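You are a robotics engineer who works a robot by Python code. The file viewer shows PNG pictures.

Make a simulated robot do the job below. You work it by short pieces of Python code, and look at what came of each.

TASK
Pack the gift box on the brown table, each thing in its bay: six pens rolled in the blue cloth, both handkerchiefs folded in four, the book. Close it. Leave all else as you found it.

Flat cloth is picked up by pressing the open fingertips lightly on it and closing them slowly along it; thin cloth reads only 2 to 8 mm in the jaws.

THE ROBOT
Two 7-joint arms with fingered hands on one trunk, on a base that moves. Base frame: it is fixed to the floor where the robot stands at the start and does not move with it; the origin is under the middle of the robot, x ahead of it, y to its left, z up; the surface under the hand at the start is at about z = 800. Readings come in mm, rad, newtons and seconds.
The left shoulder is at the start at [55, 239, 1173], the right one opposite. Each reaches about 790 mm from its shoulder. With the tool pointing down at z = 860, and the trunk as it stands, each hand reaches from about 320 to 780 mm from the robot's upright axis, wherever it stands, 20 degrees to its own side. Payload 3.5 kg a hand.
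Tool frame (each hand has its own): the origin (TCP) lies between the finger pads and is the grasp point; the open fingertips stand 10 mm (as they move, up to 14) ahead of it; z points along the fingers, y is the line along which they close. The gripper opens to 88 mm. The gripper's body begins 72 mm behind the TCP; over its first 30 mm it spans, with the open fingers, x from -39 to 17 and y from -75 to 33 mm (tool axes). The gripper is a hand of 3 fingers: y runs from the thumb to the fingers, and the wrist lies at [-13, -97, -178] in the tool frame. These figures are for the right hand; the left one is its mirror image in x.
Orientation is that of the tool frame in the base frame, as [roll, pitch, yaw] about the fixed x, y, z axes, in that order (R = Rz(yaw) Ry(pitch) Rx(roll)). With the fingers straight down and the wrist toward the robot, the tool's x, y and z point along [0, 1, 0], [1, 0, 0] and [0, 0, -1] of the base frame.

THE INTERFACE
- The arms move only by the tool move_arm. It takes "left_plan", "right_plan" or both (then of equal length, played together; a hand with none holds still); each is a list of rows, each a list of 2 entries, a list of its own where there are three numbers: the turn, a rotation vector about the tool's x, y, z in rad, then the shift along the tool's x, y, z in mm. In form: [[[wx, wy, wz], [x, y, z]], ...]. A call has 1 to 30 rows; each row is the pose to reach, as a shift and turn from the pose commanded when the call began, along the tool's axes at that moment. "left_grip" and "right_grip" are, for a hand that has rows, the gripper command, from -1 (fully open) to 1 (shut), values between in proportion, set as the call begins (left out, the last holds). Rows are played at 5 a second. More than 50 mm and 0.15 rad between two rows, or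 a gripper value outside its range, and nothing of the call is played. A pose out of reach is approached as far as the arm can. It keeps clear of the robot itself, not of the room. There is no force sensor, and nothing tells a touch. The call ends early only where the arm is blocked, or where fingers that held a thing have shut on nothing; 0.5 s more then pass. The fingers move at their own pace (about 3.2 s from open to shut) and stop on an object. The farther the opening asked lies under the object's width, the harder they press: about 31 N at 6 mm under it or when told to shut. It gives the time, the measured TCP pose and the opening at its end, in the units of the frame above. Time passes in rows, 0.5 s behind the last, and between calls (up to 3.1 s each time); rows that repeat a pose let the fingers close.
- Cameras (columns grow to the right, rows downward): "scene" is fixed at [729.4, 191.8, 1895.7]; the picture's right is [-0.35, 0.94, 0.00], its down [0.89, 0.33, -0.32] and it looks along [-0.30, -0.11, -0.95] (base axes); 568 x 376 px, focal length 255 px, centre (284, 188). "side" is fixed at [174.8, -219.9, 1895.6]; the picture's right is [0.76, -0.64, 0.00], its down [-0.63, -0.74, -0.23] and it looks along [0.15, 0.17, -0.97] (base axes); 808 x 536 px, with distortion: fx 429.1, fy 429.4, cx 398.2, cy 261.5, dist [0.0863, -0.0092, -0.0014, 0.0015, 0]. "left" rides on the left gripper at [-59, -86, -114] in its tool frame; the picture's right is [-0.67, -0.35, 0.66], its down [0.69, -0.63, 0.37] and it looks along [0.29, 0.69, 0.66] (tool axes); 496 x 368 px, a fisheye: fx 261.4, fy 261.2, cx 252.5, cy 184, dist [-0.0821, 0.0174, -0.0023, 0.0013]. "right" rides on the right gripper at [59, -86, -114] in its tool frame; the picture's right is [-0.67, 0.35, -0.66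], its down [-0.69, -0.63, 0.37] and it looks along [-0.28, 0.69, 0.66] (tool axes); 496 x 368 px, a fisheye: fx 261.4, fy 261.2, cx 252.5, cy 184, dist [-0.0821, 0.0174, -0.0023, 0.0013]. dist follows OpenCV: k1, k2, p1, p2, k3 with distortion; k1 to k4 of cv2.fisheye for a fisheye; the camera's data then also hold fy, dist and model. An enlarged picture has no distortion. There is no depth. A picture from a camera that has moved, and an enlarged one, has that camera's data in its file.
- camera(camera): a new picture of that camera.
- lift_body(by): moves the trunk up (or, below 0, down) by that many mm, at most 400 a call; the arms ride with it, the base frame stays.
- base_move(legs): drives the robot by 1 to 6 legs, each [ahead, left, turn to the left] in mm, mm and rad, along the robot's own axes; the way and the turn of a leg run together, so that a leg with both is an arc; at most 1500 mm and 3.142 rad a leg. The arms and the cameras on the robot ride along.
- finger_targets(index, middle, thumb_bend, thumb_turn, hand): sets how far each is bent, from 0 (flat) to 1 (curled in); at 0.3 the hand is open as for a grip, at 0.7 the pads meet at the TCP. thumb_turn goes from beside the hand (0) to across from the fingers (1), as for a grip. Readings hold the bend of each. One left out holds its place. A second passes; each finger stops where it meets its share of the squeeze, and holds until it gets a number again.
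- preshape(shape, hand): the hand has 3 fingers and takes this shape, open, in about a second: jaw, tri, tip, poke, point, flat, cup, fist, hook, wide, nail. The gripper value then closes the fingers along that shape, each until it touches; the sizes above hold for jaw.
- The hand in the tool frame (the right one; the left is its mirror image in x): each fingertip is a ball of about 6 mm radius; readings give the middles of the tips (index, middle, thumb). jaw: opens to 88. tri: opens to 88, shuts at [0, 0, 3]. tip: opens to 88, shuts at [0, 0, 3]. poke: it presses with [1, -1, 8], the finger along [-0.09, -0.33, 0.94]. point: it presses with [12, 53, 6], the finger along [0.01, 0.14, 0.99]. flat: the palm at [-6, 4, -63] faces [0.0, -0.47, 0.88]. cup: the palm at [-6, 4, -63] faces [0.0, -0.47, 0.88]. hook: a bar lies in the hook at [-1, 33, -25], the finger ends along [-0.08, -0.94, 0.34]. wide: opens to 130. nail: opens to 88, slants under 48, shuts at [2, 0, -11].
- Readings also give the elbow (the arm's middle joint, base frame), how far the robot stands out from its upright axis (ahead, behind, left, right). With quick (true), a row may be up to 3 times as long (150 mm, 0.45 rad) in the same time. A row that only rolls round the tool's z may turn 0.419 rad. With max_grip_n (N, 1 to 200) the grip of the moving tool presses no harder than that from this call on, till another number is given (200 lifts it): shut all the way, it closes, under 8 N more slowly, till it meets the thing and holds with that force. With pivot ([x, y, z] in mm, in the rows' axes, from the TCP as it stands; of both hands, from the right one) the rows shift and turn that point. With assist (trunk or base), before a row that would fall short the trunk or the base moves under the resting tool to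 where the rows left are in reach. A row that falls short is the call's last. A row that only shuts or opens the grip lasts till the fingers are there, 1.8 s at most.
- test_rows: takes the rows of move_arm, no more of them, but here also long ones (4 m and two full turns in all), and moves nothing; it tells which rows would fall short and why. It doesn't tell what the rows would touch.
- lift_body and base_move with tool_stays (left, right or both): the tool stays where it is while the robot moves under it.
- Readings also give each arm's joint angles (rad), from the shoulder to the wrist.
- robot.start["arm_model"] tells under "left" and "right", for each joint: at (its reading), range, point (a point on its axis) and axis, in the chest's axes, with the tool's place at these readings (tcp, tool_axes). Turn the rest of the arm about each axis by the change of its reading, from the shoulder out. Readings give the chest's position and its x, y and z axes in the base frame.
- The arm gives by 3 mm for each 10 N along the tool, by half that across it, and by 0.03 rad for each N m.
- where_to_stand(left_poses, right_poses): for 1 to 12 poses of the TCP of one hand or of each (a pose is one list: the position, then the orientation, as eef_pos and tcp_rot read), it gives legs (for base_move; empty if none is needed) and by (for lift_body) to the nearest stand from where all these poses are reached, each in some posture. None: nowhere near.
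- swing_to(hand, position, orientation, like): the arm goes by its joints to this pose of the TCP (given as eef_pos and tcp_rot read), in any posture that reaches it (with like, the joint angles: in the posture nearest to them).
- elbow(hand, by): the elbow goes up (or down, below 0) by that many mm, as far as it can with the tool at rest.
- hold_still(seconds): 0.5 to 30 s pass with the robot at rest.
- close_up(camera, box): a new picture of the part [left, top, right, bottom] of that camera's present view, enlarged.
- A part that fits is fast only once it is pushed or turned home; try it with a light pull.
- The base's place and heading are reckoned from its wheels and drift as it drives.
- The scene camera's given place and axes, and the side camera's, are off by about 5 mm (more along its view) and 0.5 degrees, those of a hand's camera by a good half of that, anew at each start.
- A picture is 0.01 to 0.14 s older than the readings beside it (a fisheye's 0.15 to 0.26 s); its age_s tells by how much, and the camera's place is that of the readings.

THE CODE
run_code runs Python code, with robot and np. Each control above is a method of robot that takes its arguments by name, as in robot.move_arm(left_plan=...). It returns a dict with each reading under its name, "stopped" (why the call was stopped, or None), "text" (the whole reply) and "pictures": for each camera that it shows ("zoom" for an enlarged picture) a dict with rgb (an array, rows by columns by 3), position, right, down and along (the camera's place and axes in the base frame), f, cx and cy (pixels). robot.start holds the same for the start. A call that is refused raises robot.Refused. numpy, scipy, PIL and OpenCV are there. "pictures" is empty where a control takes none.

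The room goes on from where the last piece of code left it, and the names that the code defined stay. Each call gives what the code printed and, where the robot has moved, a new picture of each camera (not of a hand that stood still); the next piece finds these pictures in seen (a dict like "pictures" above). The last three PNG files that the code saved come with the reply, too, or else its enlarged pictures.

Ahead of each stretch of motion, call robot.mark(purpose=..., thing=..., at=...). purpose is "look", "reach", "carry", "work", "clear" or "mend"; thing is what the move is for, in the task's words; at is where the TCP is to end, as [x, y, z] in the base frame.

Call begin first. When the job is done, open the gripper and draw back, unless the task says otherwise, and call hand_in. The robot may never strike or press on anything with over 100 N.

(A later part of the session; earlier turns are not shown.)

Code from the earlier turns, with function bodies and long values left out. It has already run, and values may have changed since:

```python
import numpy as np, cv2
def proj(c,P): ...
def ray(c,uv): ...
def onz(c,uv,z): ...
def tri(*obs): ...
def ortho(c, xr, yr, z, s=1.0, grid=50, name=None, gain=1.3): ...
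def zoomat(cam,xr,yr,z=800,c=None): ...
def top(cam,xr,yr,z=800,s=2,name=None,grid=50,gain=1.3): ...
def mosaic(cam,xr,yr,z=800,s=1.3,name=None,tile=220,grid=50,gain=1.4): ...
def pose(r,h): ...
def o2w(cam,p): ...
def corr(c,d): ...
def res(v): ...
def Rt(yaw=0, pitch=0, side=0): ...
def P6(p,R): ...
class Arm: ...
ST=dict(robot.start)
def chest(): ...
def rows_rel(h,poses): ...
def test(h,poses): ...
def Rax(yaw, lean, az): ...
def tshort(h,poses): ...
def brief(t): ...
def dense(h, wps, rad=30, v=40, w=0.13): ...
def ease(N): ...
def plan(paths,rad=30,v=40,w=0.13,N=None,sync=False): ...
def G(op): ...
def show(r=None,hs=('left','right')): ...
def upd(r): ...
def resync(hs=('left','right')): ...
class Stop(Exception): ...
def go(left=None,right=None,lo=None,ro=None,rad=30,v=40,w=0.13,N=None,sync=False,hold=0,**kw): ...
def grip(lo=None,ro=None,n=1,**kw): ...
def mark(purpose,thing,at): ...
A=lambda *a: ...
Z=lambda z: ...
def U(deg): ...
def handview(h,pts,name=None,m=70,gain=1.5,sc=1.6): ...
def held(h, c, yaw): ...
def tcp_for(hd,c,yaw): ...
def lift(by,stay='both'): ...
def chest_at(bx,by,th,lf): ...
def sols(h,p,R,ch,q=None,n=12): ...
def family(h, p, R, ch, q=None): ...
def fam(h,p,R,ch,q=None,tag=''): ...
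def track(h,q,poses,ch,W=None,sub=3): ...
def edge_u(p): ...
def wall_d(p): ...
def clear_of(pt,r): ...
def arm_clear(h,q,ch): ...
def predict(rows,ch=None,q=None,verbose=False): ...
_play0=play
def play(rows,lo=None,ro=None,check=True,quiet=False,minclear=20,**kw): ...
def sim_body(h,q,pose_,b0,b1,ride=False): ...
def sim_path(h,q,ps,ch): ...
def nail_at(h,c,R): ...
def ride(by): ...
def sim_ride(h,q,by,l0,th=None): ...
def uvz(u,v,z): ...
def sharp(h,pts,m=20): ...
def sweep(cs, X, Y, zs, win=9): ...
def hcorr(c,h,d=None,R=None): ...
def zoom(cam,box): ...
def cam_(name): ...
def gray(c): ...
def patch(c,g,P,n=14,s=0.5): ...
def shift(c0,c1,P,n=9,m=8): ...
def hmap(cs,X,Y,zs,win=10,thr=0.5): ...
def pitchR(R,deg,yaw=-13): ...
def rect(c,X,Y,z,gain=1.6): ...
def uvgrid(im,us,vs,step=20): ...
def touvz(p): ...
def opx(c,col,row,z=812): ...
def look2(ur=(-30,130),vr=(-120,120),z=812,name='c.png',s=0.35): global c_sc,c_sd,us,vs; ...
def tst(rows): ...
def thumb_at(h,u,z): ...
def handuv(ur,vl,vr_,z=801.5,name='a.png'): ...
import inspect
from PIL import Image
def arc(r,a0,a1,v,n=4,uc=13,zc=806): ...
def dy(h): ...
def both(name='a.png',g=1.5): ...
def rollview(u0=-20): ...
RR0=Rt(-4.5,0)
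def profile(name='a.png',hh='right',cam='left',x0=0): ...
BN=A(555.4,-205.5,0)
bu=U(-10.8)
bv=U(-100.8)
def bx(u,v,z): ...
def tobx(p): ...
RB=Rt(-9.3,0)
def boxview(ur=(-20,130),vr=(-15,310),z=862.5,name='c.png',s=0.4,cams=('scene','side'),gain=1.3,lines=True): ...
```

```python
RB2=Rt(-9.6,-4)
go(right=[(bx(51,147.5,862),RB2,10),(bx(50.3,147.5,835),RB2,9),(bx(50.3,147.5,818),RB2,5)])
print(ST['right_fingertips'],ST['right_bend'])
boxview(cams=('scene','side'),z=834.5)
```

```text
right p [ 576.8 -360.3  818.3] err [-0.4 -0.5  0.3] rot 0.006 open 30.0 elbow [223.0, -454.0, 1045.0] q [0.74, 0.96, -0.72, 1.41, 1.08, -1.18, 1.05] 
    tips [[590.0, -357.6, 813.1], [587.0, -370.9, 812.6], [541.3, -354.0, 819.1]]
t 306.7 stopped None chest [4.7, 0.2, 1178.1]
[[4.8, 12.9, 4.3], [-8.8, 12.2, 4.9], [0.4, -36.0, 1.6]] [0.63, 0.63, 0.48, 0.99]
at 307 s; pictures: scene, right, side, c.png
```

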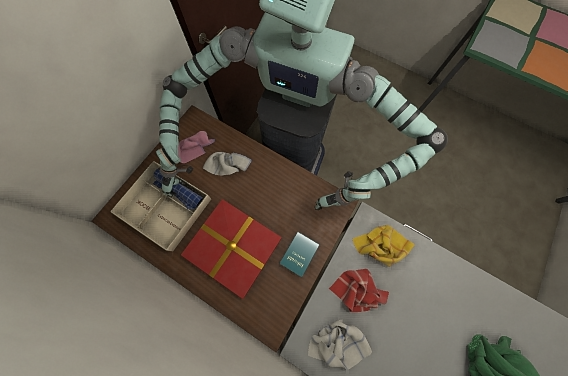

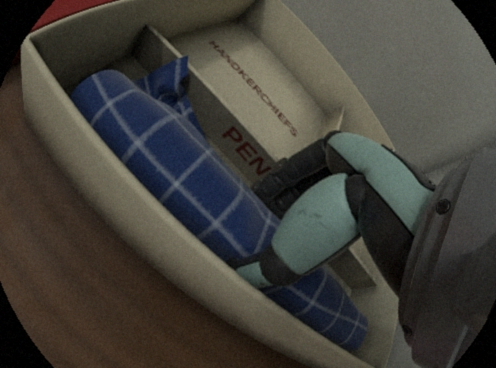

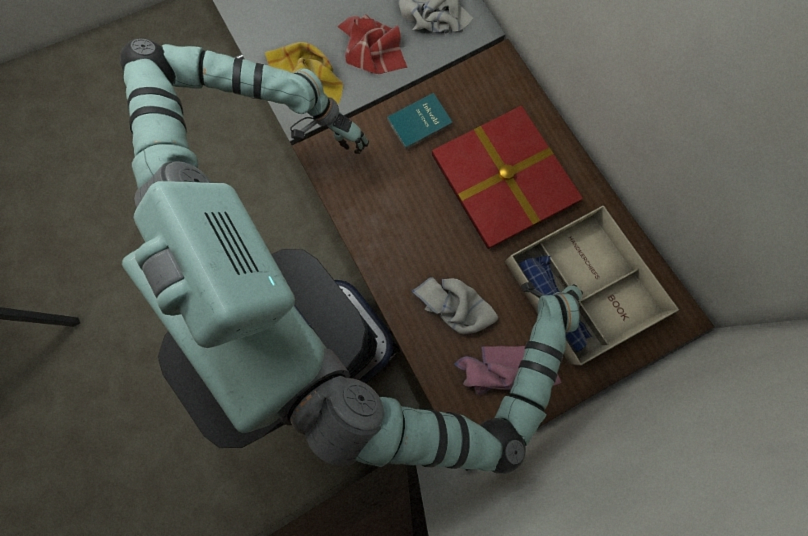

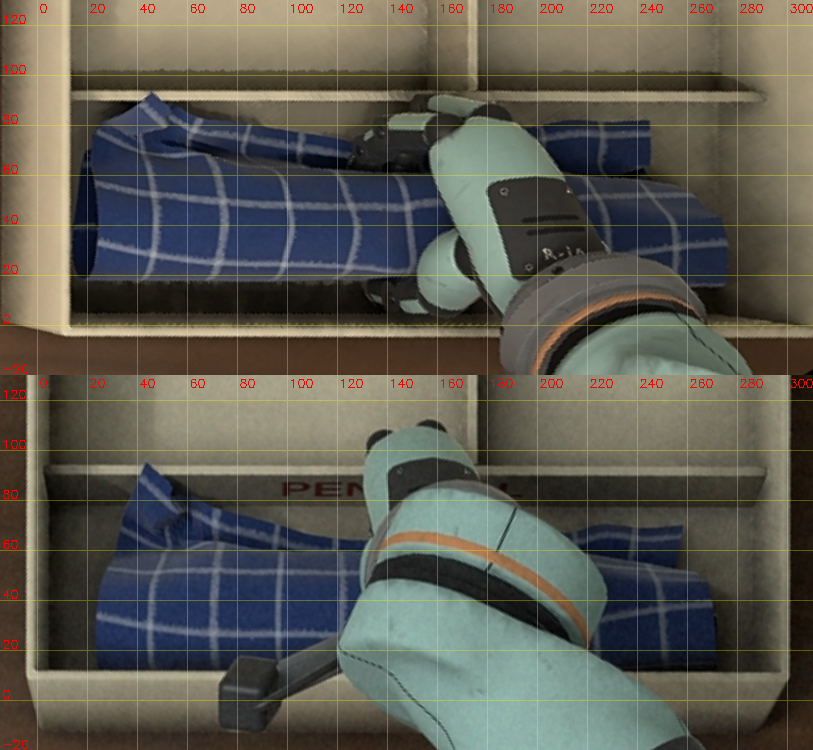

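```python
mark('clear','pen roll',bx(50,147.5,900))
r=robot.finger_targets(index=0.585,middle=0.59,hand='right'); upd(r); print(ST['right_fingertips'],ST['right_bend'],ST['stopped'])
go(right=[(bx(50.3,147.5,828),RB2,4)])
print(ST['right_fingertips'],ST['right_bend'])
boxview(cams=('scene','side'),z=834.5)
```

```text
[[4.3, 19.1, 3.2], [-8.7, 17.7, 5.6], [0.6, -33.8, 3.4]] [0.58, 0.58, 0.47, 0.99] None
right p [ 577.4 -360.6  828.4] err [ 0.2 -0.8  0.4] rot 0.007 open 40.2 elbow [223.0, -456.0, 1049.0] q [0.75, 0.97, -0.71, 1.43, 1.1, -1.2, 1.06] 
    tips [[596.7, -359.5, 823.9], [592.0, -372.2, 823.5], [541.7, -354.2, 828.1]]
t 309.9 stopped None chest [4.8, 0.1, 1178.0]
[[4.3, 19.1, 3.2], [-9.0, 16.6, 3.8], [0.5, -36.2, 2.7]] [0.58, 0.59, 0.46, 0.99]
at 310 s; pictures: scene, right, side, c.png
```

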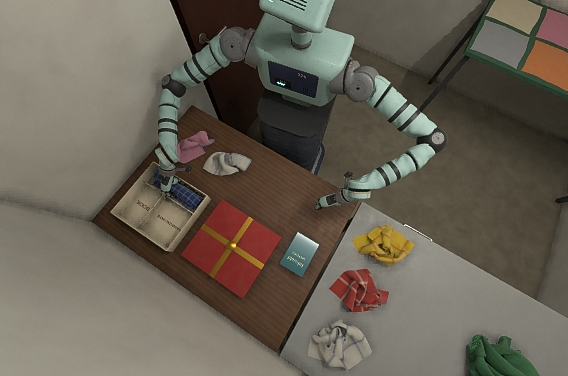

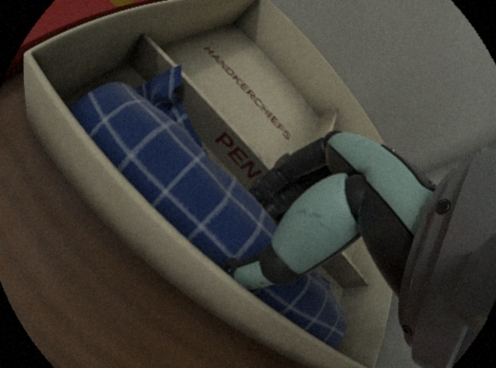

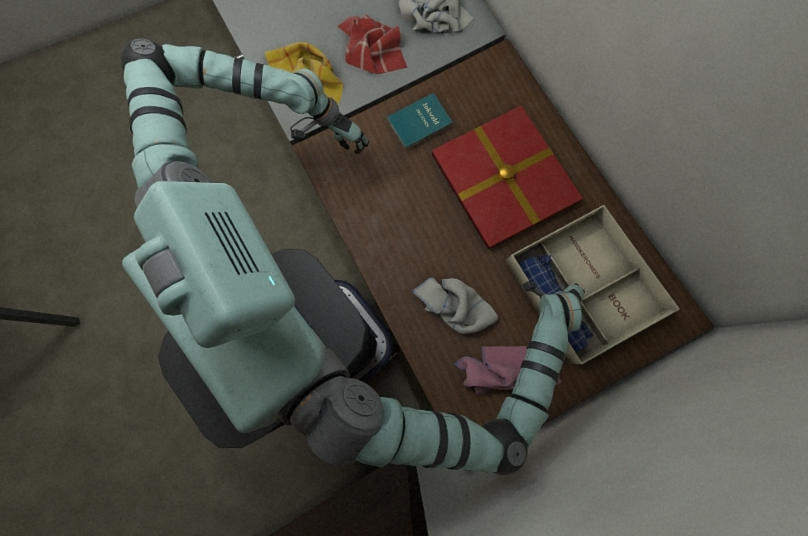

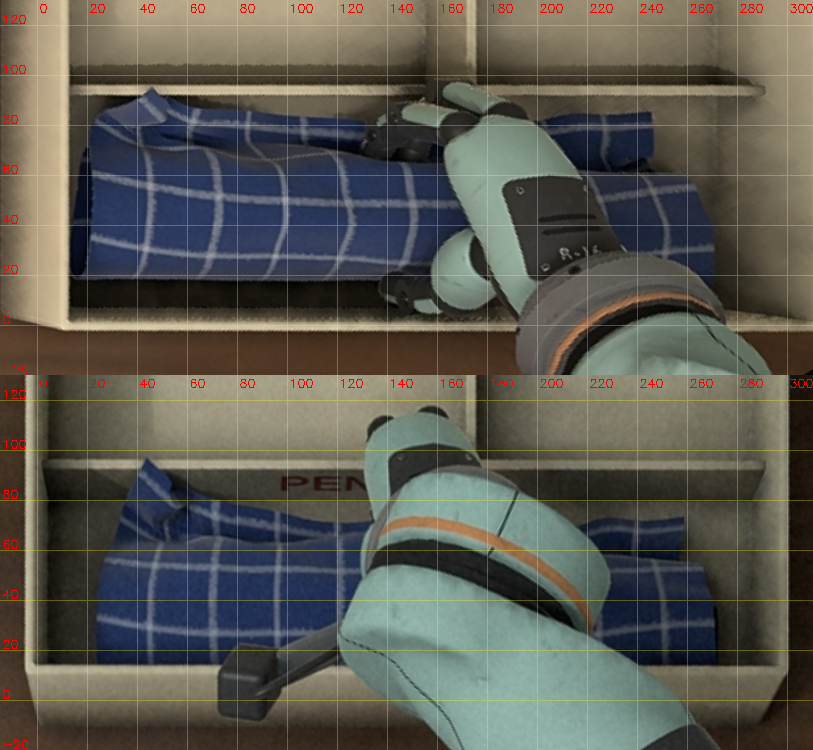

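```python
r=robot.finger_targets(index=0.54,middle=0.55,thumb_bend=0.44,hand='right'); upd(r)
go(right=[(bx(51,147.5,860),RB2,10),(bx(50,147.5,885),RB2,14)])
boxview(cams=('scene','side'),z=834.5)
handview('right',[bx(0,0,830),bx(100,290,810),bx(100,0,830)],'b.png',m=10,gain=2.0,sc=1.8)
```

```text
right p [ 576.9 -360.5  884.8] err [ 0.  -0.7 -0.2] rot 0.006 open 43.7 elbow [225.0, -469.0, 1078.0] q [0.82, 1.06, -0.7, 1.53, 1.23, -1.32, 1.12] 
    tips [[599.9, -359.4, 879.9], [597.1, -372.7, 880.7], [542.0, -356.8, 884.3]]
t 313.2 stopped None chest [5.0, 0.1, 1177.3]
at 313 s; pictures: scene, right, side, c.png, b.png
```

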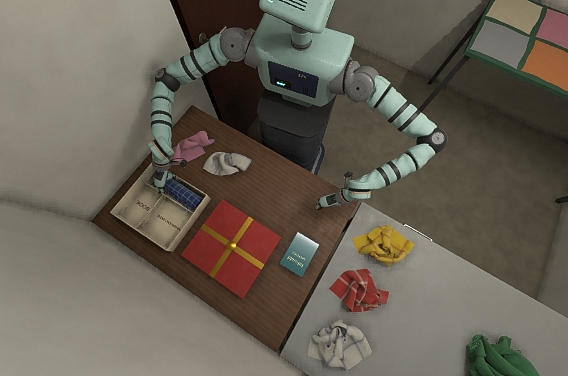

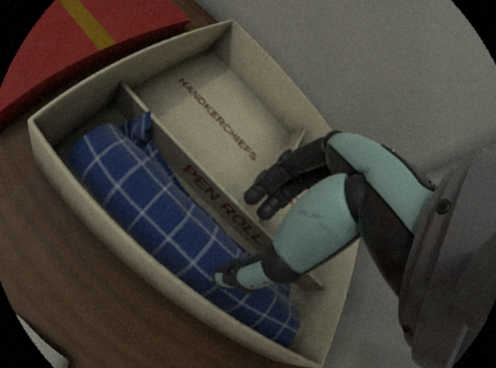

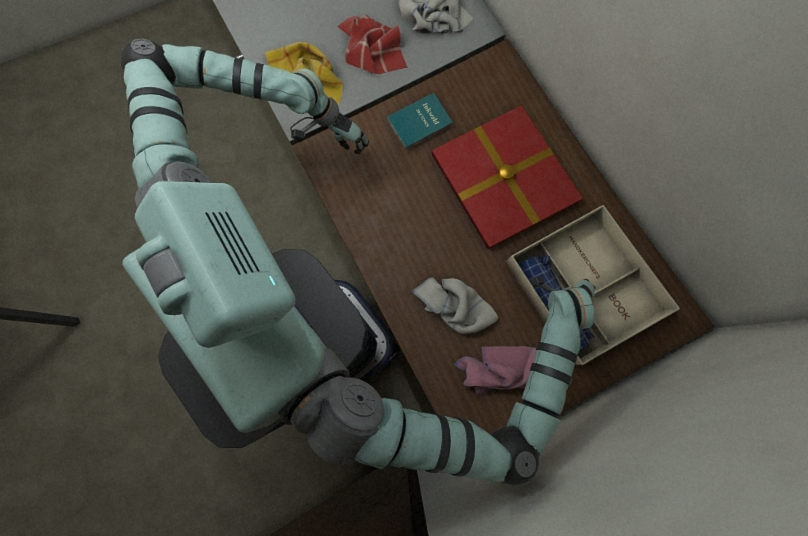

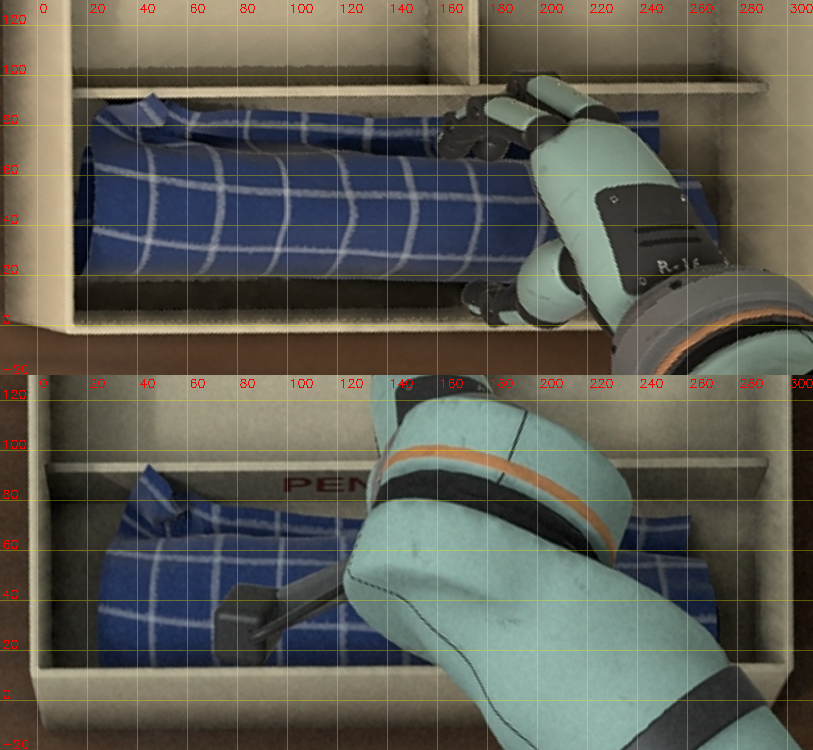

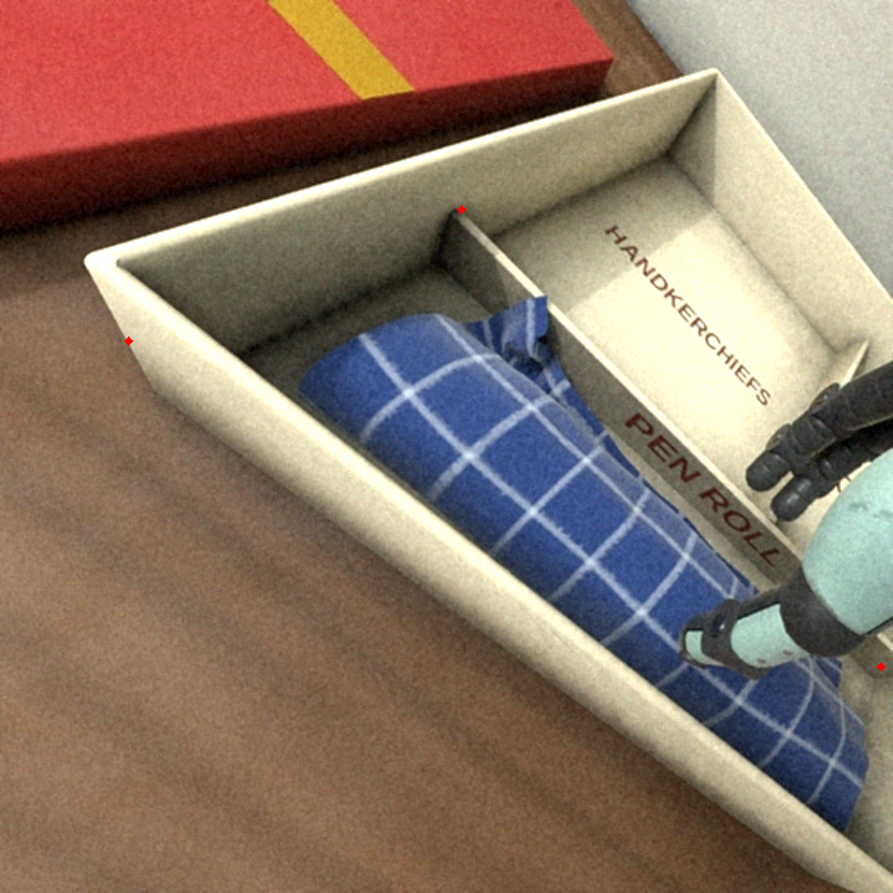

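```python
def zoomsave(cam,xr,yr,z,name,gain=1.5,sc=2.0):
    c=zoomat(cam,xr,yr,z); im=np.clip(c['rgb']*float(gain),0,255).astype(np.uint8)
    Image.fromarray(cv2.resize(im,None,fx=sc,fy=sc,interpolation=cv2.INTER_CUBIC)).save(name); return c
xr=(290,465);yr=(-325,-90)
c1=zoomat('scene',xr,yr,815); c2=zoomat('side',xr,yr,815)
Image.fromarray(ortho(c1,xr,yr,810,4.5,25,None,1.4)).save('a.png')
Image.fromarray(ortho(c2,xr,yr,810,4.5,25,None,1.6)).save('b.png')
```

```text
at 313 s; pictures: a.png, b.png
```

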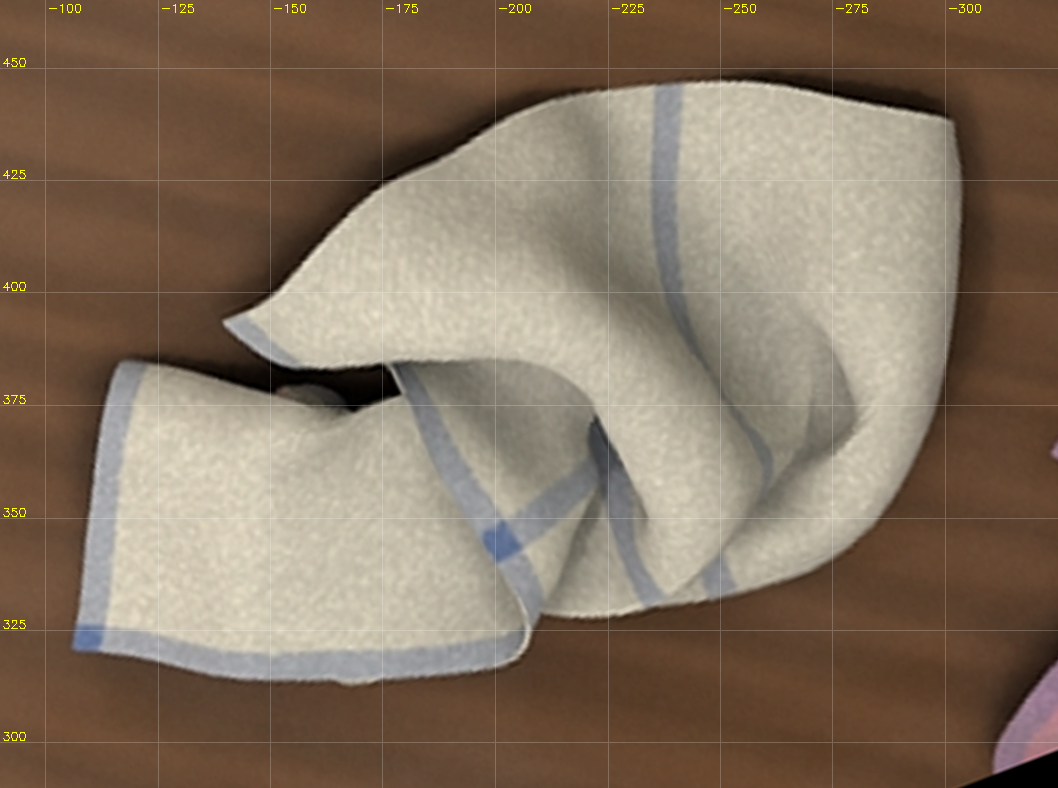

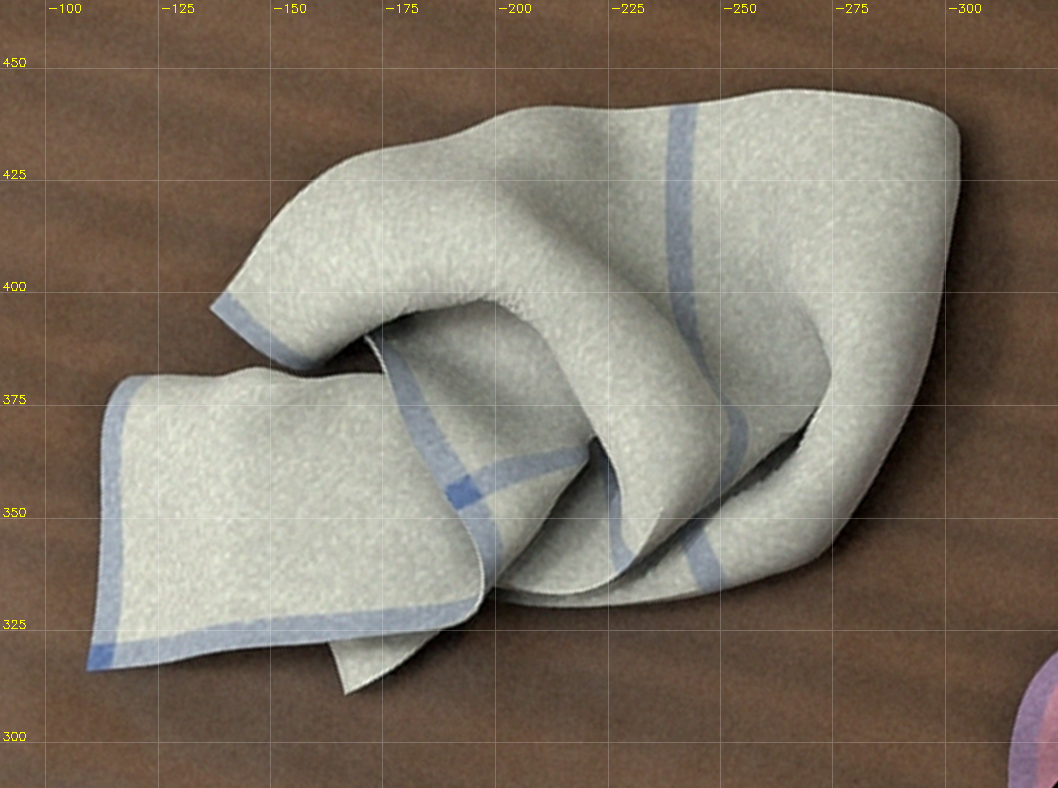

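```python
handview('left',[A(310,-105,800),A(400,-130,800),A(330,-200,840),A(440,-250,840)],'a.png',m=6,gain=1.7,sc=2.0)
handview('right',[A(310,-105,800),A(400,-130,800),A(330,-300,840),A(440,-250,840)],'b.png',m=10,gain=1.7,sc=1.6)
xr=(265,480);yr=(-525,-300)
c1=zoomat('scene',xr,yr,815); c2=zoomat('side',xr,yr,815)
Image.fromarray(np.hstack([ortho(c1,xr,yr,810,3.5,25,None,1.7),ortho(c2,xr,yr,810,3.5,25,None,1.9)])).save('c.png')
```

```text
at 313 s; pictures: a.png, b.png, c.png
```

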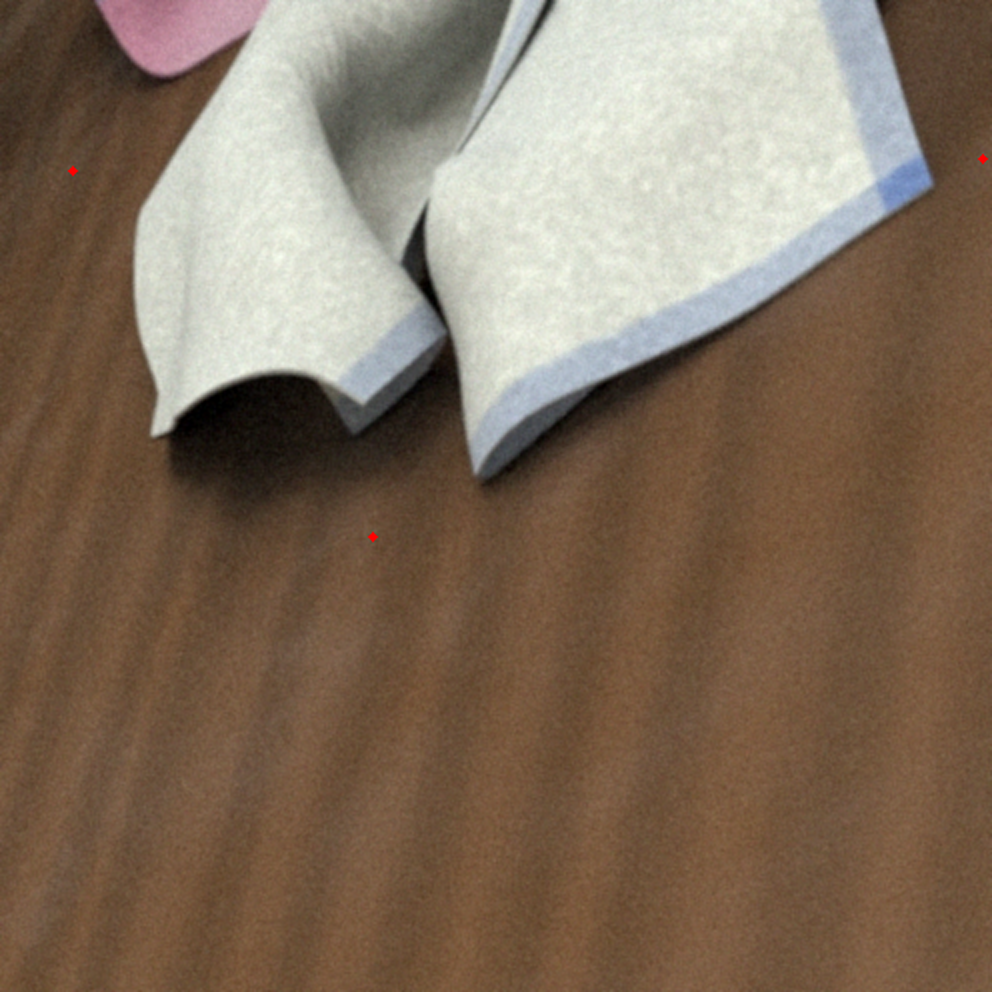

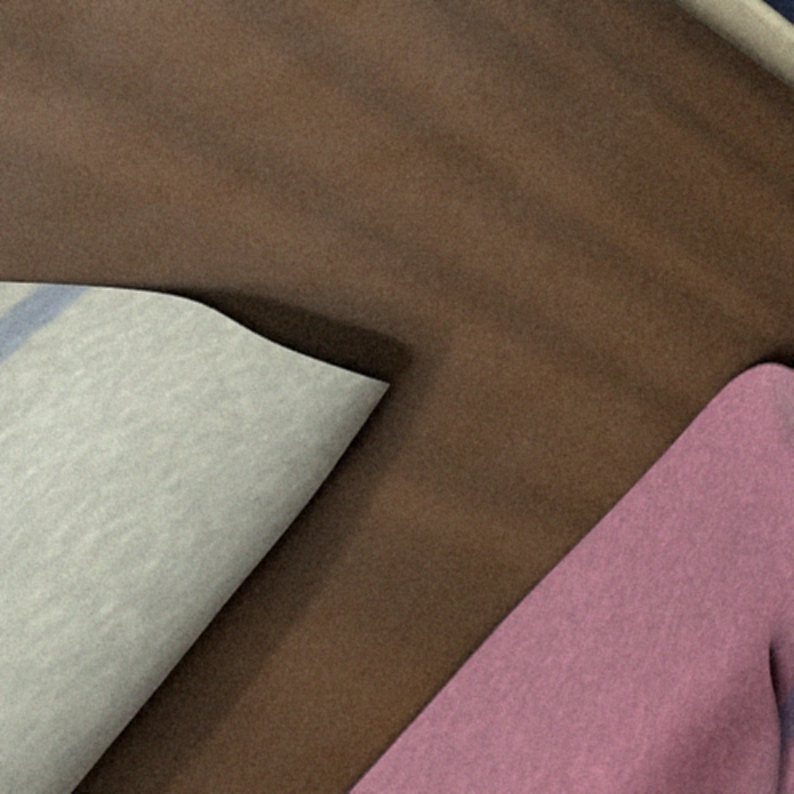

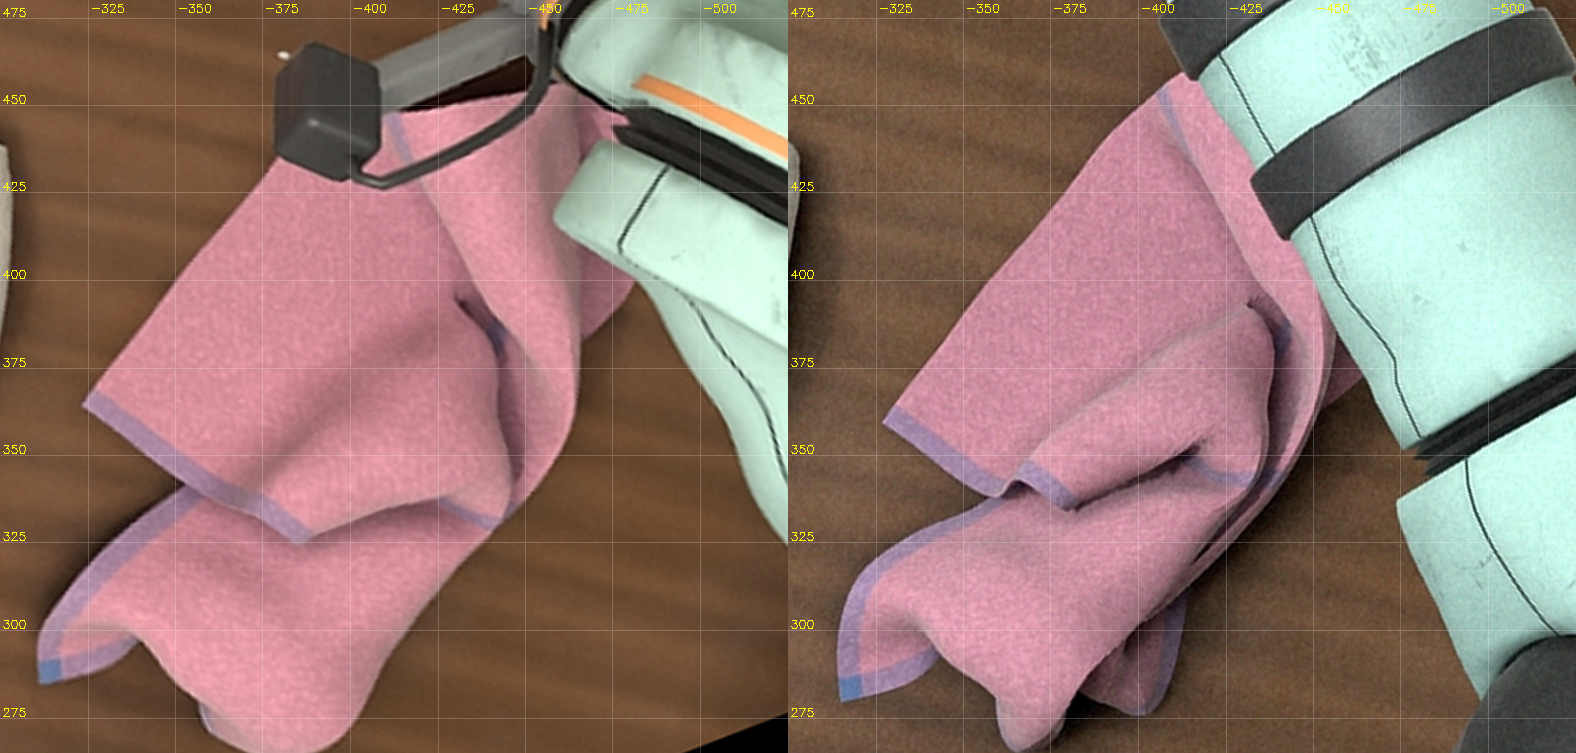

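```python
RW=Rt(-5,1)
pw=A(343,-119.5,809)
P={'right':[(A(480,-270,900),Rt(-8,0),45),(pw+Z(45),RW,35),(pw,RW,12)]}
rows=plan(P,rad=50); print(len(rows['right']),tst(rows)); predict(rows,verbose=True)
for yaw,pit,p in [(80,0,A(420,-40,1180)),(80,30,A(420,-40,1180)),(60,30,A(420,-40,1180)),(80,50,A(420,-40,1180))]:
    P2={'right':P['right']+[(pw+A(10,10,120),Rt(20,10),45),(p,Rt(yaw,pit),45)]}
    rows=plan(P2,rad=50,v=48,w=0.14); print(yaw,pit,len(rows['right']),tst(rows) if len(rows['right'])<=30 else 'long'); predict(rows,verbose=True)
```

```text
14 OK
right table/wall clearance [112.  26.] end elbow [ 194. -406.  965.] q [ 0.58  0.73 -1.15  2.3   0.74 -2.07  2.16] max err 0.2
80 0 24  15: joint 4 at its end (1 is at the shoulder); short by 8.0 mm and 0.035 rad; another posture of the arm reaches the last pose
right table/wall clearance [78. 26.] end elbow [ 352. -264. 1107.] q [ 1.32  0.35 -0.15  1.81  2.53 -2.72  1.12] max err 52.3
80 30 24  15: joint 4 at its end (1 is at the shoulder); short by 20.0 mm and 0.07 rad; another posture of the arm reaches the last pose
right table/wall clearance [57. 26.] end elbow [ 310. -211. 1013.] q [ 1.05  0.04  0.23  2.02  2.21 -2.52  0.76] max err 25.2
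60 30 23  16: joint 4 at its end (1 is at the shoulder); short by 30.0 mm and 0.122 rad; another posture of the arm reaches the last pose
right table/wall clearance [65. 26.] end elbow [ 298. -183. 1002.] q [ 1.02 -0.05  0.19  2.24  1.94 -2.64  1.01] max err 29.2
80 50 25  15: joint 4 at its end (1 is at the shoulder); short by 20.0 mm and 0.07 rad; another posture of the arm reaches the last pose
right table/wall clearance [45. 26.] end elbow [ 270. -231.  963.] q [ 0.84  0.06  0.22  2.09  2.   -1.93  0.26] max err 31.7
at 313 s; pictures: scene, side
```

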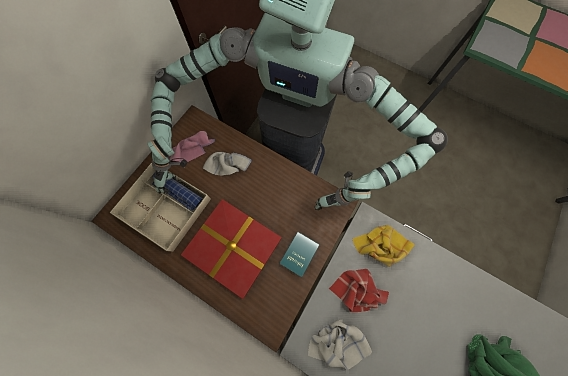

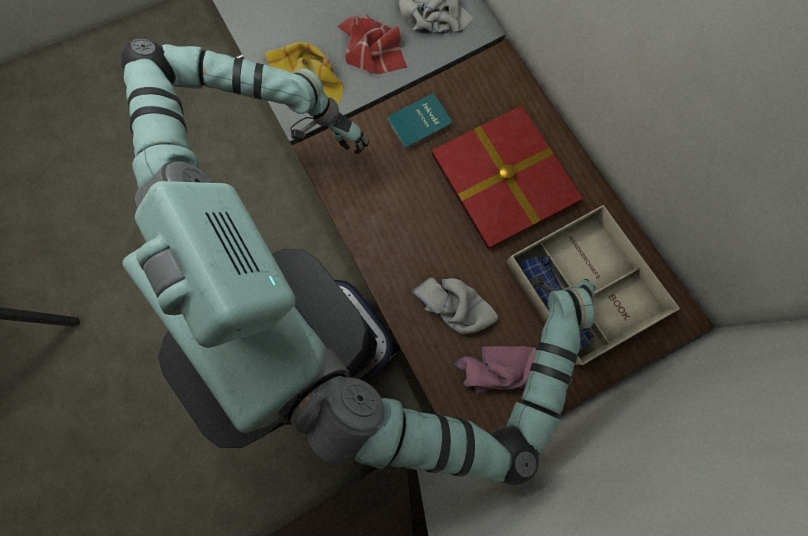

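```python
for yaw,pit,p in [(80,0,A(450,-40,1180)),(80,20,A(450,-20,1180)),(80,35,A(460,-20,1180)),(70,20,A(470,-20,1180))]:
    P2={'right':P['right']+[(pw+A(25,10,50),Rt(15,3),30),(A(420,-70,960),Rt(55,pit*.4),45),(p,Rt(yaw,pit),45)]}
    rows=plan(P2,rad=30,v=48,w=0.145); print(yaw,pit,len(rows['right']),tst(rows) if len(rows['right'])<=30 else 'long'); predict(rows,verbose=True)
print(robot.start['arm_model']['right'].keys() if isinstance(robot.start['arm_model']['right'],dict) else robot.start['arm_model']['right'])
```

```text
80 0 26 OK
right table/wall clearance [112.  26.] end elbow [ 325. -374. 1247.] q [ 1.67  0.91 -0.91  1.71  2.37 -1.56  0.27] max err 0.2
80 20 26 OK
right table/wall clearance [112.  26.] end elbow [ 308. -408. 1213.] q [ 1.5   1.   -0.85  1.85  2.25 -1.11  0.05] max err 0.2
80 35 26 OK
right table/wall clearance [112.  26.] end elbow [ 292. -432. 1186.] q [ 1.36  1.06 -0.83  1.89  2.31 -0.78 -0.26] max err 0.3
70 20 26 OK
right table/wall clearance [112.  26.] end elbow [ 307. -409. 1219.] q [ 1.52  1.01 -0.88  1.87  2.05 -1.05  0.26] max err 0.3
dict_keys(['at', 'range', 'point', 'axis', 'slides', 'tcp', 'tool_axes'])
at 313 s; pictures: scene, side
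```

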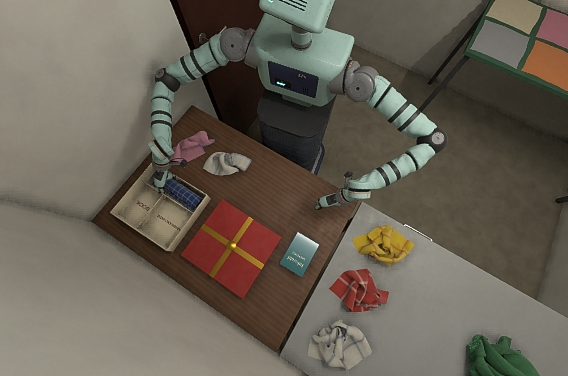

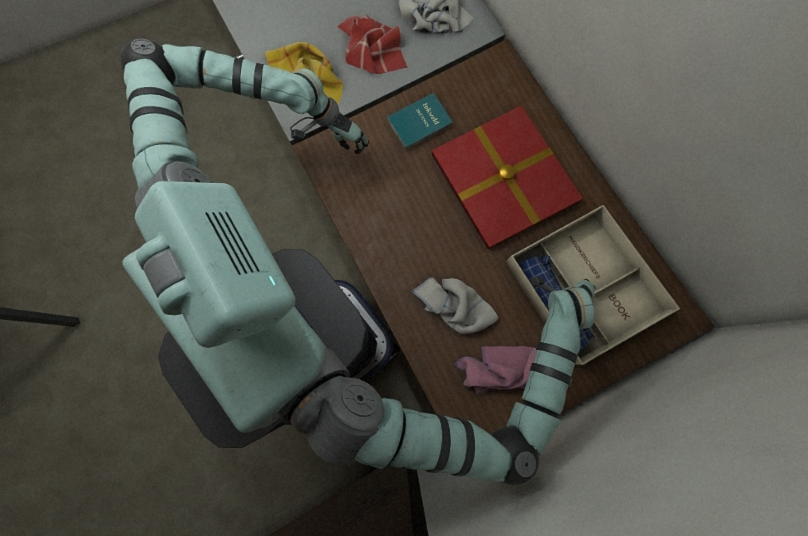

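```python
mark('reach','white handkerchief',pw)
go(right=[(A(480,-265,895),Rt(-8,0),45),(pw+A(10,-8,62),RW,35),(pw+Z(24),RW,14)],rad=45,ro=28)
def tipsb(h):
    p,R=pose(ST,h); return np.array([p+R@np.array(t) for t in ST[h+'_fingertips']])
def handtop(h,xr,yr,z=802,s=5,name=None,gain=1.7,pts=None):
    c=cam_(h); z_=handview(h,[A(x,y,z) for x in xr for y in yr],None,m=6)
    im=ortho(z_,xr,yr,z,s,20,None,gain)
    for t in (tipsb(h) if pts is None else pts): cv2.circle(im,(int((yr[1]-t[1])*s),int((xr[1]-t[0])*s)),int(3*s),(255,0,0),1)
    if name: Image.fromarray(im).save(name)
    return im
handtop('right',(300,400),(-170,-85),name='a.png',s=6)
handview('right',[A(310,-100,800),A(400,-110,800),A(310,-200,830)],'b.png',m=10,gain=1.9,sc=1.6)
```

```text
clock: 314.1
left_eef_pos: [429.1, 265.0, 880.0]
left_tcp_rot: [-3.14, -0.002, 0.609]
left_opening: 16.4
left_shape: jaw
left_bend: [0.64, 0.64, 0.62, 1.0]
left_fingertips: [[-5.0, 12.9, 2.7], [9.8, 13.4, 3.0], [-0.2, -13.6, 2.9]]
left_joint angles: [0.654, 1.431, -0.855, 2.018, 1.735, -0.785, -0.106]
left_elbow: [165.0, 520.0, 1139.0]
right_eef_pos: [554.1, -337.3, 886.6]
right_tcp_rot: [-3.091, 0.004, 1.412]
right_opening: 28.5
right_shape: jaw
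right_bend: [0.63, 0.6, 0.56, 1.0]
right_fingertips: [[5.2, 14.4, 1.9], [-8.9, 18.0, 1.9], [0.1, -20.1, 2.4]]
right_joint angles: [0.773, 1.093, -0.702, 1.682, 1.187, -1.368, 1.246]
right_elbow: [214.0, -477.0, 1077.0]
right joints allow a turn about the tool's z of: [1.222, -1.92]
trunk travel left (down, up): [-251.0, 204.0]
robot x, y, heading: [1.6, -1.4, -0.01]
stands out: [610.0, 230.0, 590.0, 550.0]
chest position: [5.0, 0.3, 1177.3]
chest axes: [[0.9936, -0.0138, -0.1121], [0.0139, 0.9999, -0.0003], [0.1121, -0.0013, 0.9937]]
stopped in row 3 (right hand): the arm was blocked; the commanded pose is now the measured one
Traceback (most recent call last):
  File "code113", line 2, in <module>
    go(right=[(A(480,-265,895),Rt(-8,0),45),(pw+A(10,-8,62),RW,35),(pw+Z(24),RW,14)],rad=45,ro=28)
    ~~^^^^^^^^^^^^^^^^^^^^^^^^^^^^^^^^^^^^^^^^^^^^^^^^^^^^^^^^^^^^^^^^^^^^^^^^^^^^^^^^^^^^^^^^^^^^
  File "code10", line 72, in go
    return play(rows,lo,ro,**kw)
  File "code27", line 23, in play
    return _play0(rows,lo,ro,check,quiet,**kw)
  File "code10", line 65, in play
    print(r['text']); resync(list(rows)); raise Stop(r['stopped'])
                                          ^^^^^^^^^^^^^^^^^^^^^^^^
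Stop: stopped in row 3 (right hand): the arm was blocked; the commanded pose is now the measured one
at 314 s; pictures: scene, right, side
```

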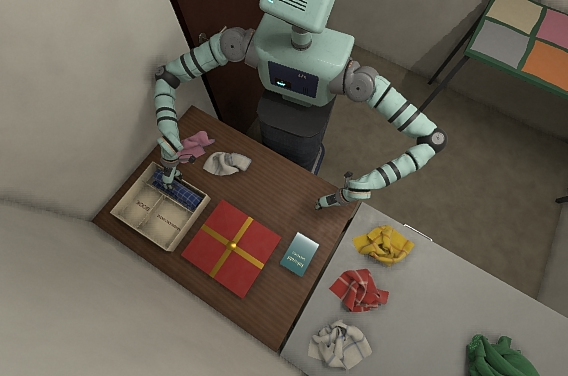

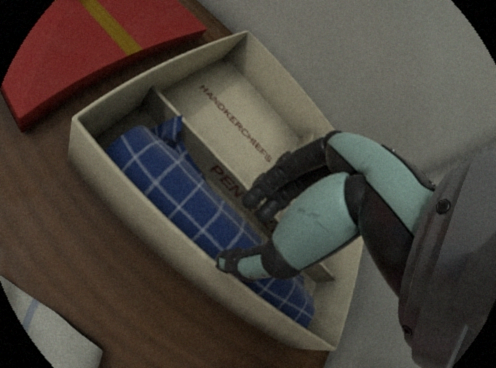

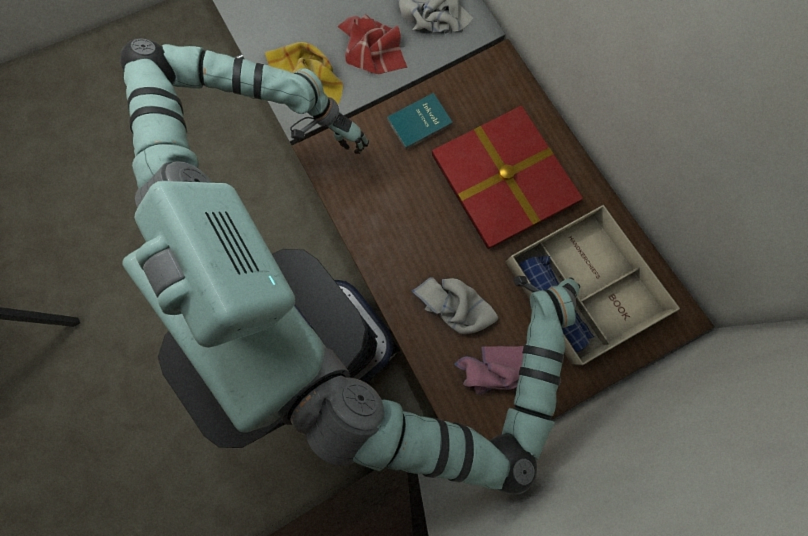

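```python
e=np.array(ST['right_elbow']) ; print(e, ST['right_eef_pos'])
e=A(214,-477,1077)
ims=[]
for cn in('scene','side'):
    c=cam_(cn); uv=proj(c,e); w=40 if cn=='scene' else 80
    z=zoom(cn,[uv[0]-w,max(0,uv[1]-w*.7),uv[0]+w,min(c['rgb'].shape[0],uv[1]+w*.7)])
    ims.append(cv2.resize(np.clip(z['rgb']*1.5,0,255).astype(np.uint8),(800,560)))
Image.fromarray(np.hstack(ims)).save('a.png')
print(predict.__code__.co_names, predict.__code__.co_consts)
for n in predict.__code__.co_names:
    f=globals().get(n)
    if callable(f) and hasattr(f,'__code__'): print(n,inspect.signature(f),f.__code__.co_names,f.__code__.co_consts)
```

```text
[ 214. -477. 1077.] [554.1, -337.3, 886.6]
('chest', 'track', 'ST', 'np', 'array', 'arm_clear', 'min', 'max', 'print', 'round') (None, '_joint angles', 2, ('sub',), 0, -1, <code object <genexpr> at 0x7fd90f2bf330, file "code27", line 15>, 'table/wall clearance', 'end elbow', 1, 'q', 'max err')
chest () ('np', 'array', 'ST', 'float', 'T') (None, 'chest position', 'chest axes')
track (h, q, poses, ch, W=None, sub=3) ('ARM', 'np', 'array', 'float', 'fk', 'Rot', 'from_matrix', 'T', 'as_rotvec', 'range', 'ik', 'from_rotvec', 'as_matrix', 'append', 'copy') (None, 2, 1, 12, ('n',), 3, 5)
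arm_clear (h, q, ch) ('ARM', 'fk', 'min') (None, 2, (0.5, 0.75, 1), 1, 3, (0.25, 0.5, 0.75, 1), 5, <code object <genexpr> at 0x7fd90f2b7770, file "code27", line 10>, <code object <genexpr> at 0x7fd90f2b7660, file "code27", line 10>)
at 314 s; pictures: a.png
```

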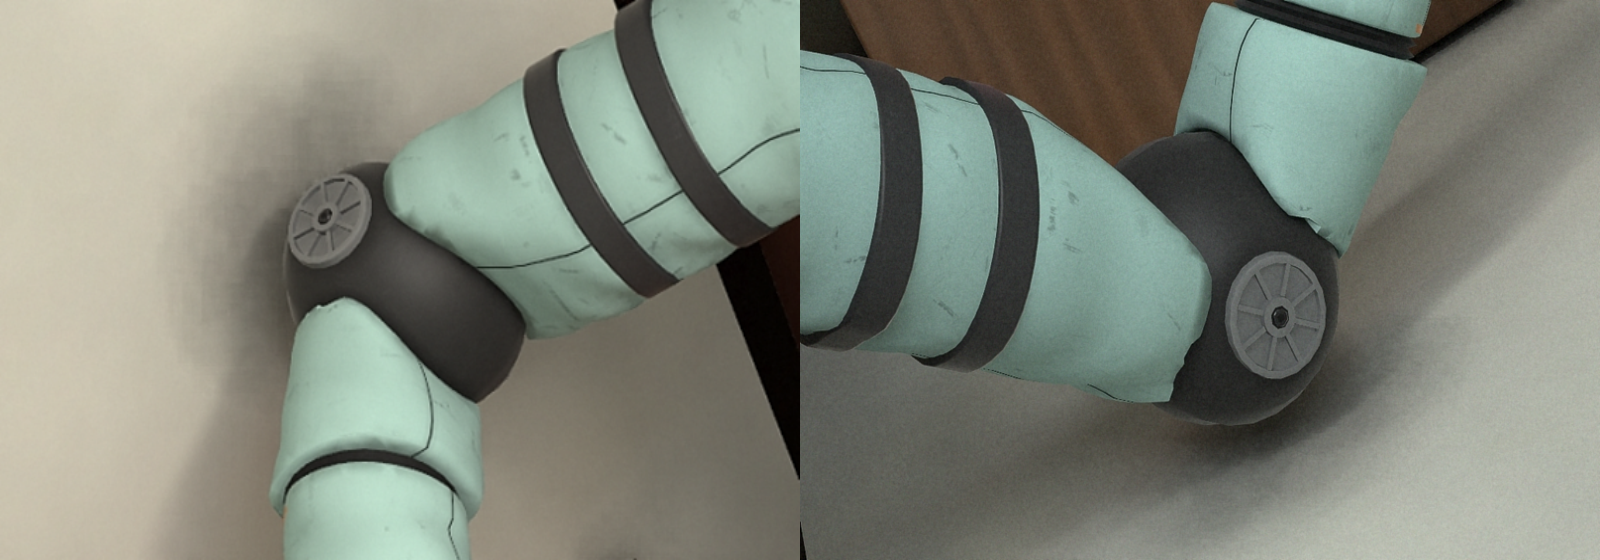

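```python
print(arm_clear('right',np.array(ST['right_joint angles']),chest()), ST['right_joint angles'])
mark('mend','right elbow off the wall',A(554,-337,887))
r=robot.elbow(hand='right',by=-60); upd(r); resync(['right']); show(hs=('right',))
print(arm_clear('right',np.array(ST['right_joint angles']),chest()))
_play1=play
def play(rows,lo=None,ro=None,check=True,quiet=False,minclear=20,minwall=55,**kw):
    if check:
        for h,(c,T,e) in predict(rows).items():
            if c[0]<minclear or c[1]<minwall: raise Stop(f'{h} arm clearance {c}')
    return _play0(rows,lo,ro,check,quiet,**kw)
rows=plan({'right':[(A(480,-265,895),Rt(-8,0),45),(pw+A(10,-8,62),RW,35),(pw+Z(24),RW,14)]},rad=45); print(tst(rows)); print(predict(rows,verbose=True)['right'][0])
```

```text
(np.float64(215.1112695468546), np.float64(38.55671762661912)) [0.773, 1.093, -0.702, 1.682, 1.187, -1.368, 1.246]
right p [ 554.  -337.8  887.2] err [0. 0. 0.] rot 0.0 open 25.4 elbow [206.0, -453.0, 1024.0] q [0.64, 0.91, -0.4, 1.67, 1.13, -1.56, 1.14] 
    tips [[572.7, -335.6, 883.7], [572.4, -349.8, 882.5], [533.5, -334.4, 885.3]]
t 315.0 stopped None chest [5.0, 0.2, 1177.2]
(np.float64(170.890597675898), np.float64(60.48756377896663))
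OK
right table/wall clearance [74. 53.] end elbow [ 152. -383.  927.] q [ 0.41  0.6  -0.92  2.35  0.74 -2.18  1.96] max err 0.2
[74.013 52.703]
at 315 s; pictures: scene, side
```

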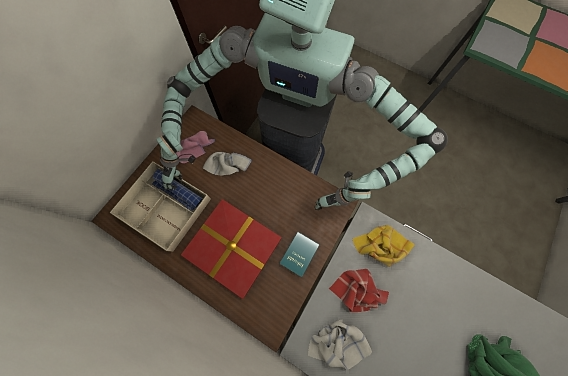

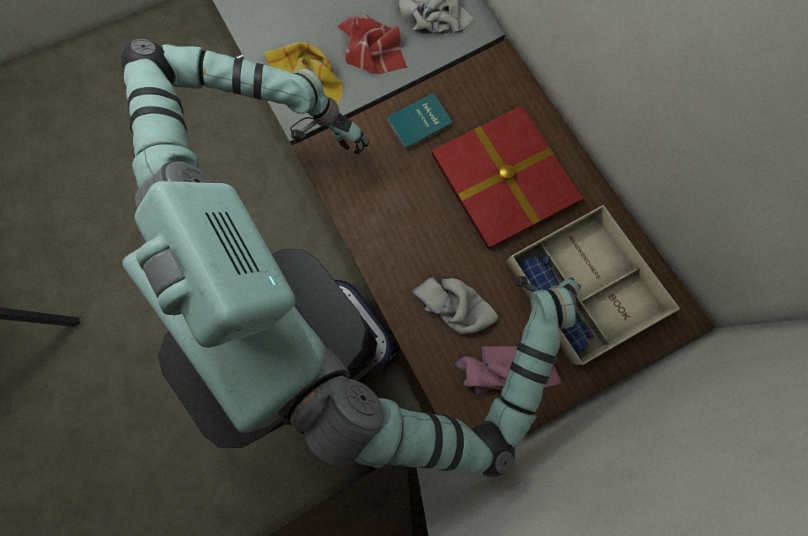

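```python
mark('reach','white handkerchief',pw)
Pp=[(A(520,-215,895),Rt(-8,0),45),(pw+A(22,-8,64),RW,35),(pw+Z(24),RW,14)]
rows=plan({'right':Pp},rad=50); print(predict(rows,verbose=True)['right'][0])
go(right=Pp,rad=50,ro=28)
def tipsb(h):
    p,R=pose(ST,h); return np.array([p+R@np.array(t) for t in ST[h+'_fingertips']])
def handtop(h,xr,yr,z=802,s=5,name=None,gain=1.7,pts=None):
    z_=handview(h,[A(x,y,z) for x in xr for y in yr],None,m=6)
    im=ortho(z_,xr,yr,z,s,20,None,gain)
    for t in (tipsb(h) if pts is None else pts): cv2.circle(im,(int((yr[1]-t[1])*s),int((xr[1]-t[0])*s)),int(3*s),(255,0,0),1)
    if name: Image.fromarray(im).save(name)
    return im
handtop('right',(300,400),(-170,-85),name='a.png',s=6)
handview('right',[A(310,-100,800),A(400,-110,800),A(310,-200,830)],'b.png',m=10,gain=1.9,sc=1.6)
```

```text
right table/wall clearance [74. 65.] end elbow [ 151. -383.  926.] q [ 0.4   0.6  -0.91  2.35  0.74 -2.18  1.96] max err 0.2
[74.244 64.971]
right p [ 343.1 -119.9  832.3] err [ 0.1 -0.4 -0.7] rot 0.004 open 25.4 elbow [148.0, -382.0, 924.0] q [0.39, 0.59, -0.91, 2.35, 0.72, -2.18, 1.95] 
    tips [[361.8, -116.5, 830.2], [362.6, -130.6, 829.0], [322.7, -118.0, 828.9]]
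t 318.0 stopped None chest [4.7, 0.4, 1177.1]
at 318 s; pictures: scene, right, side, a.png, b.png
```

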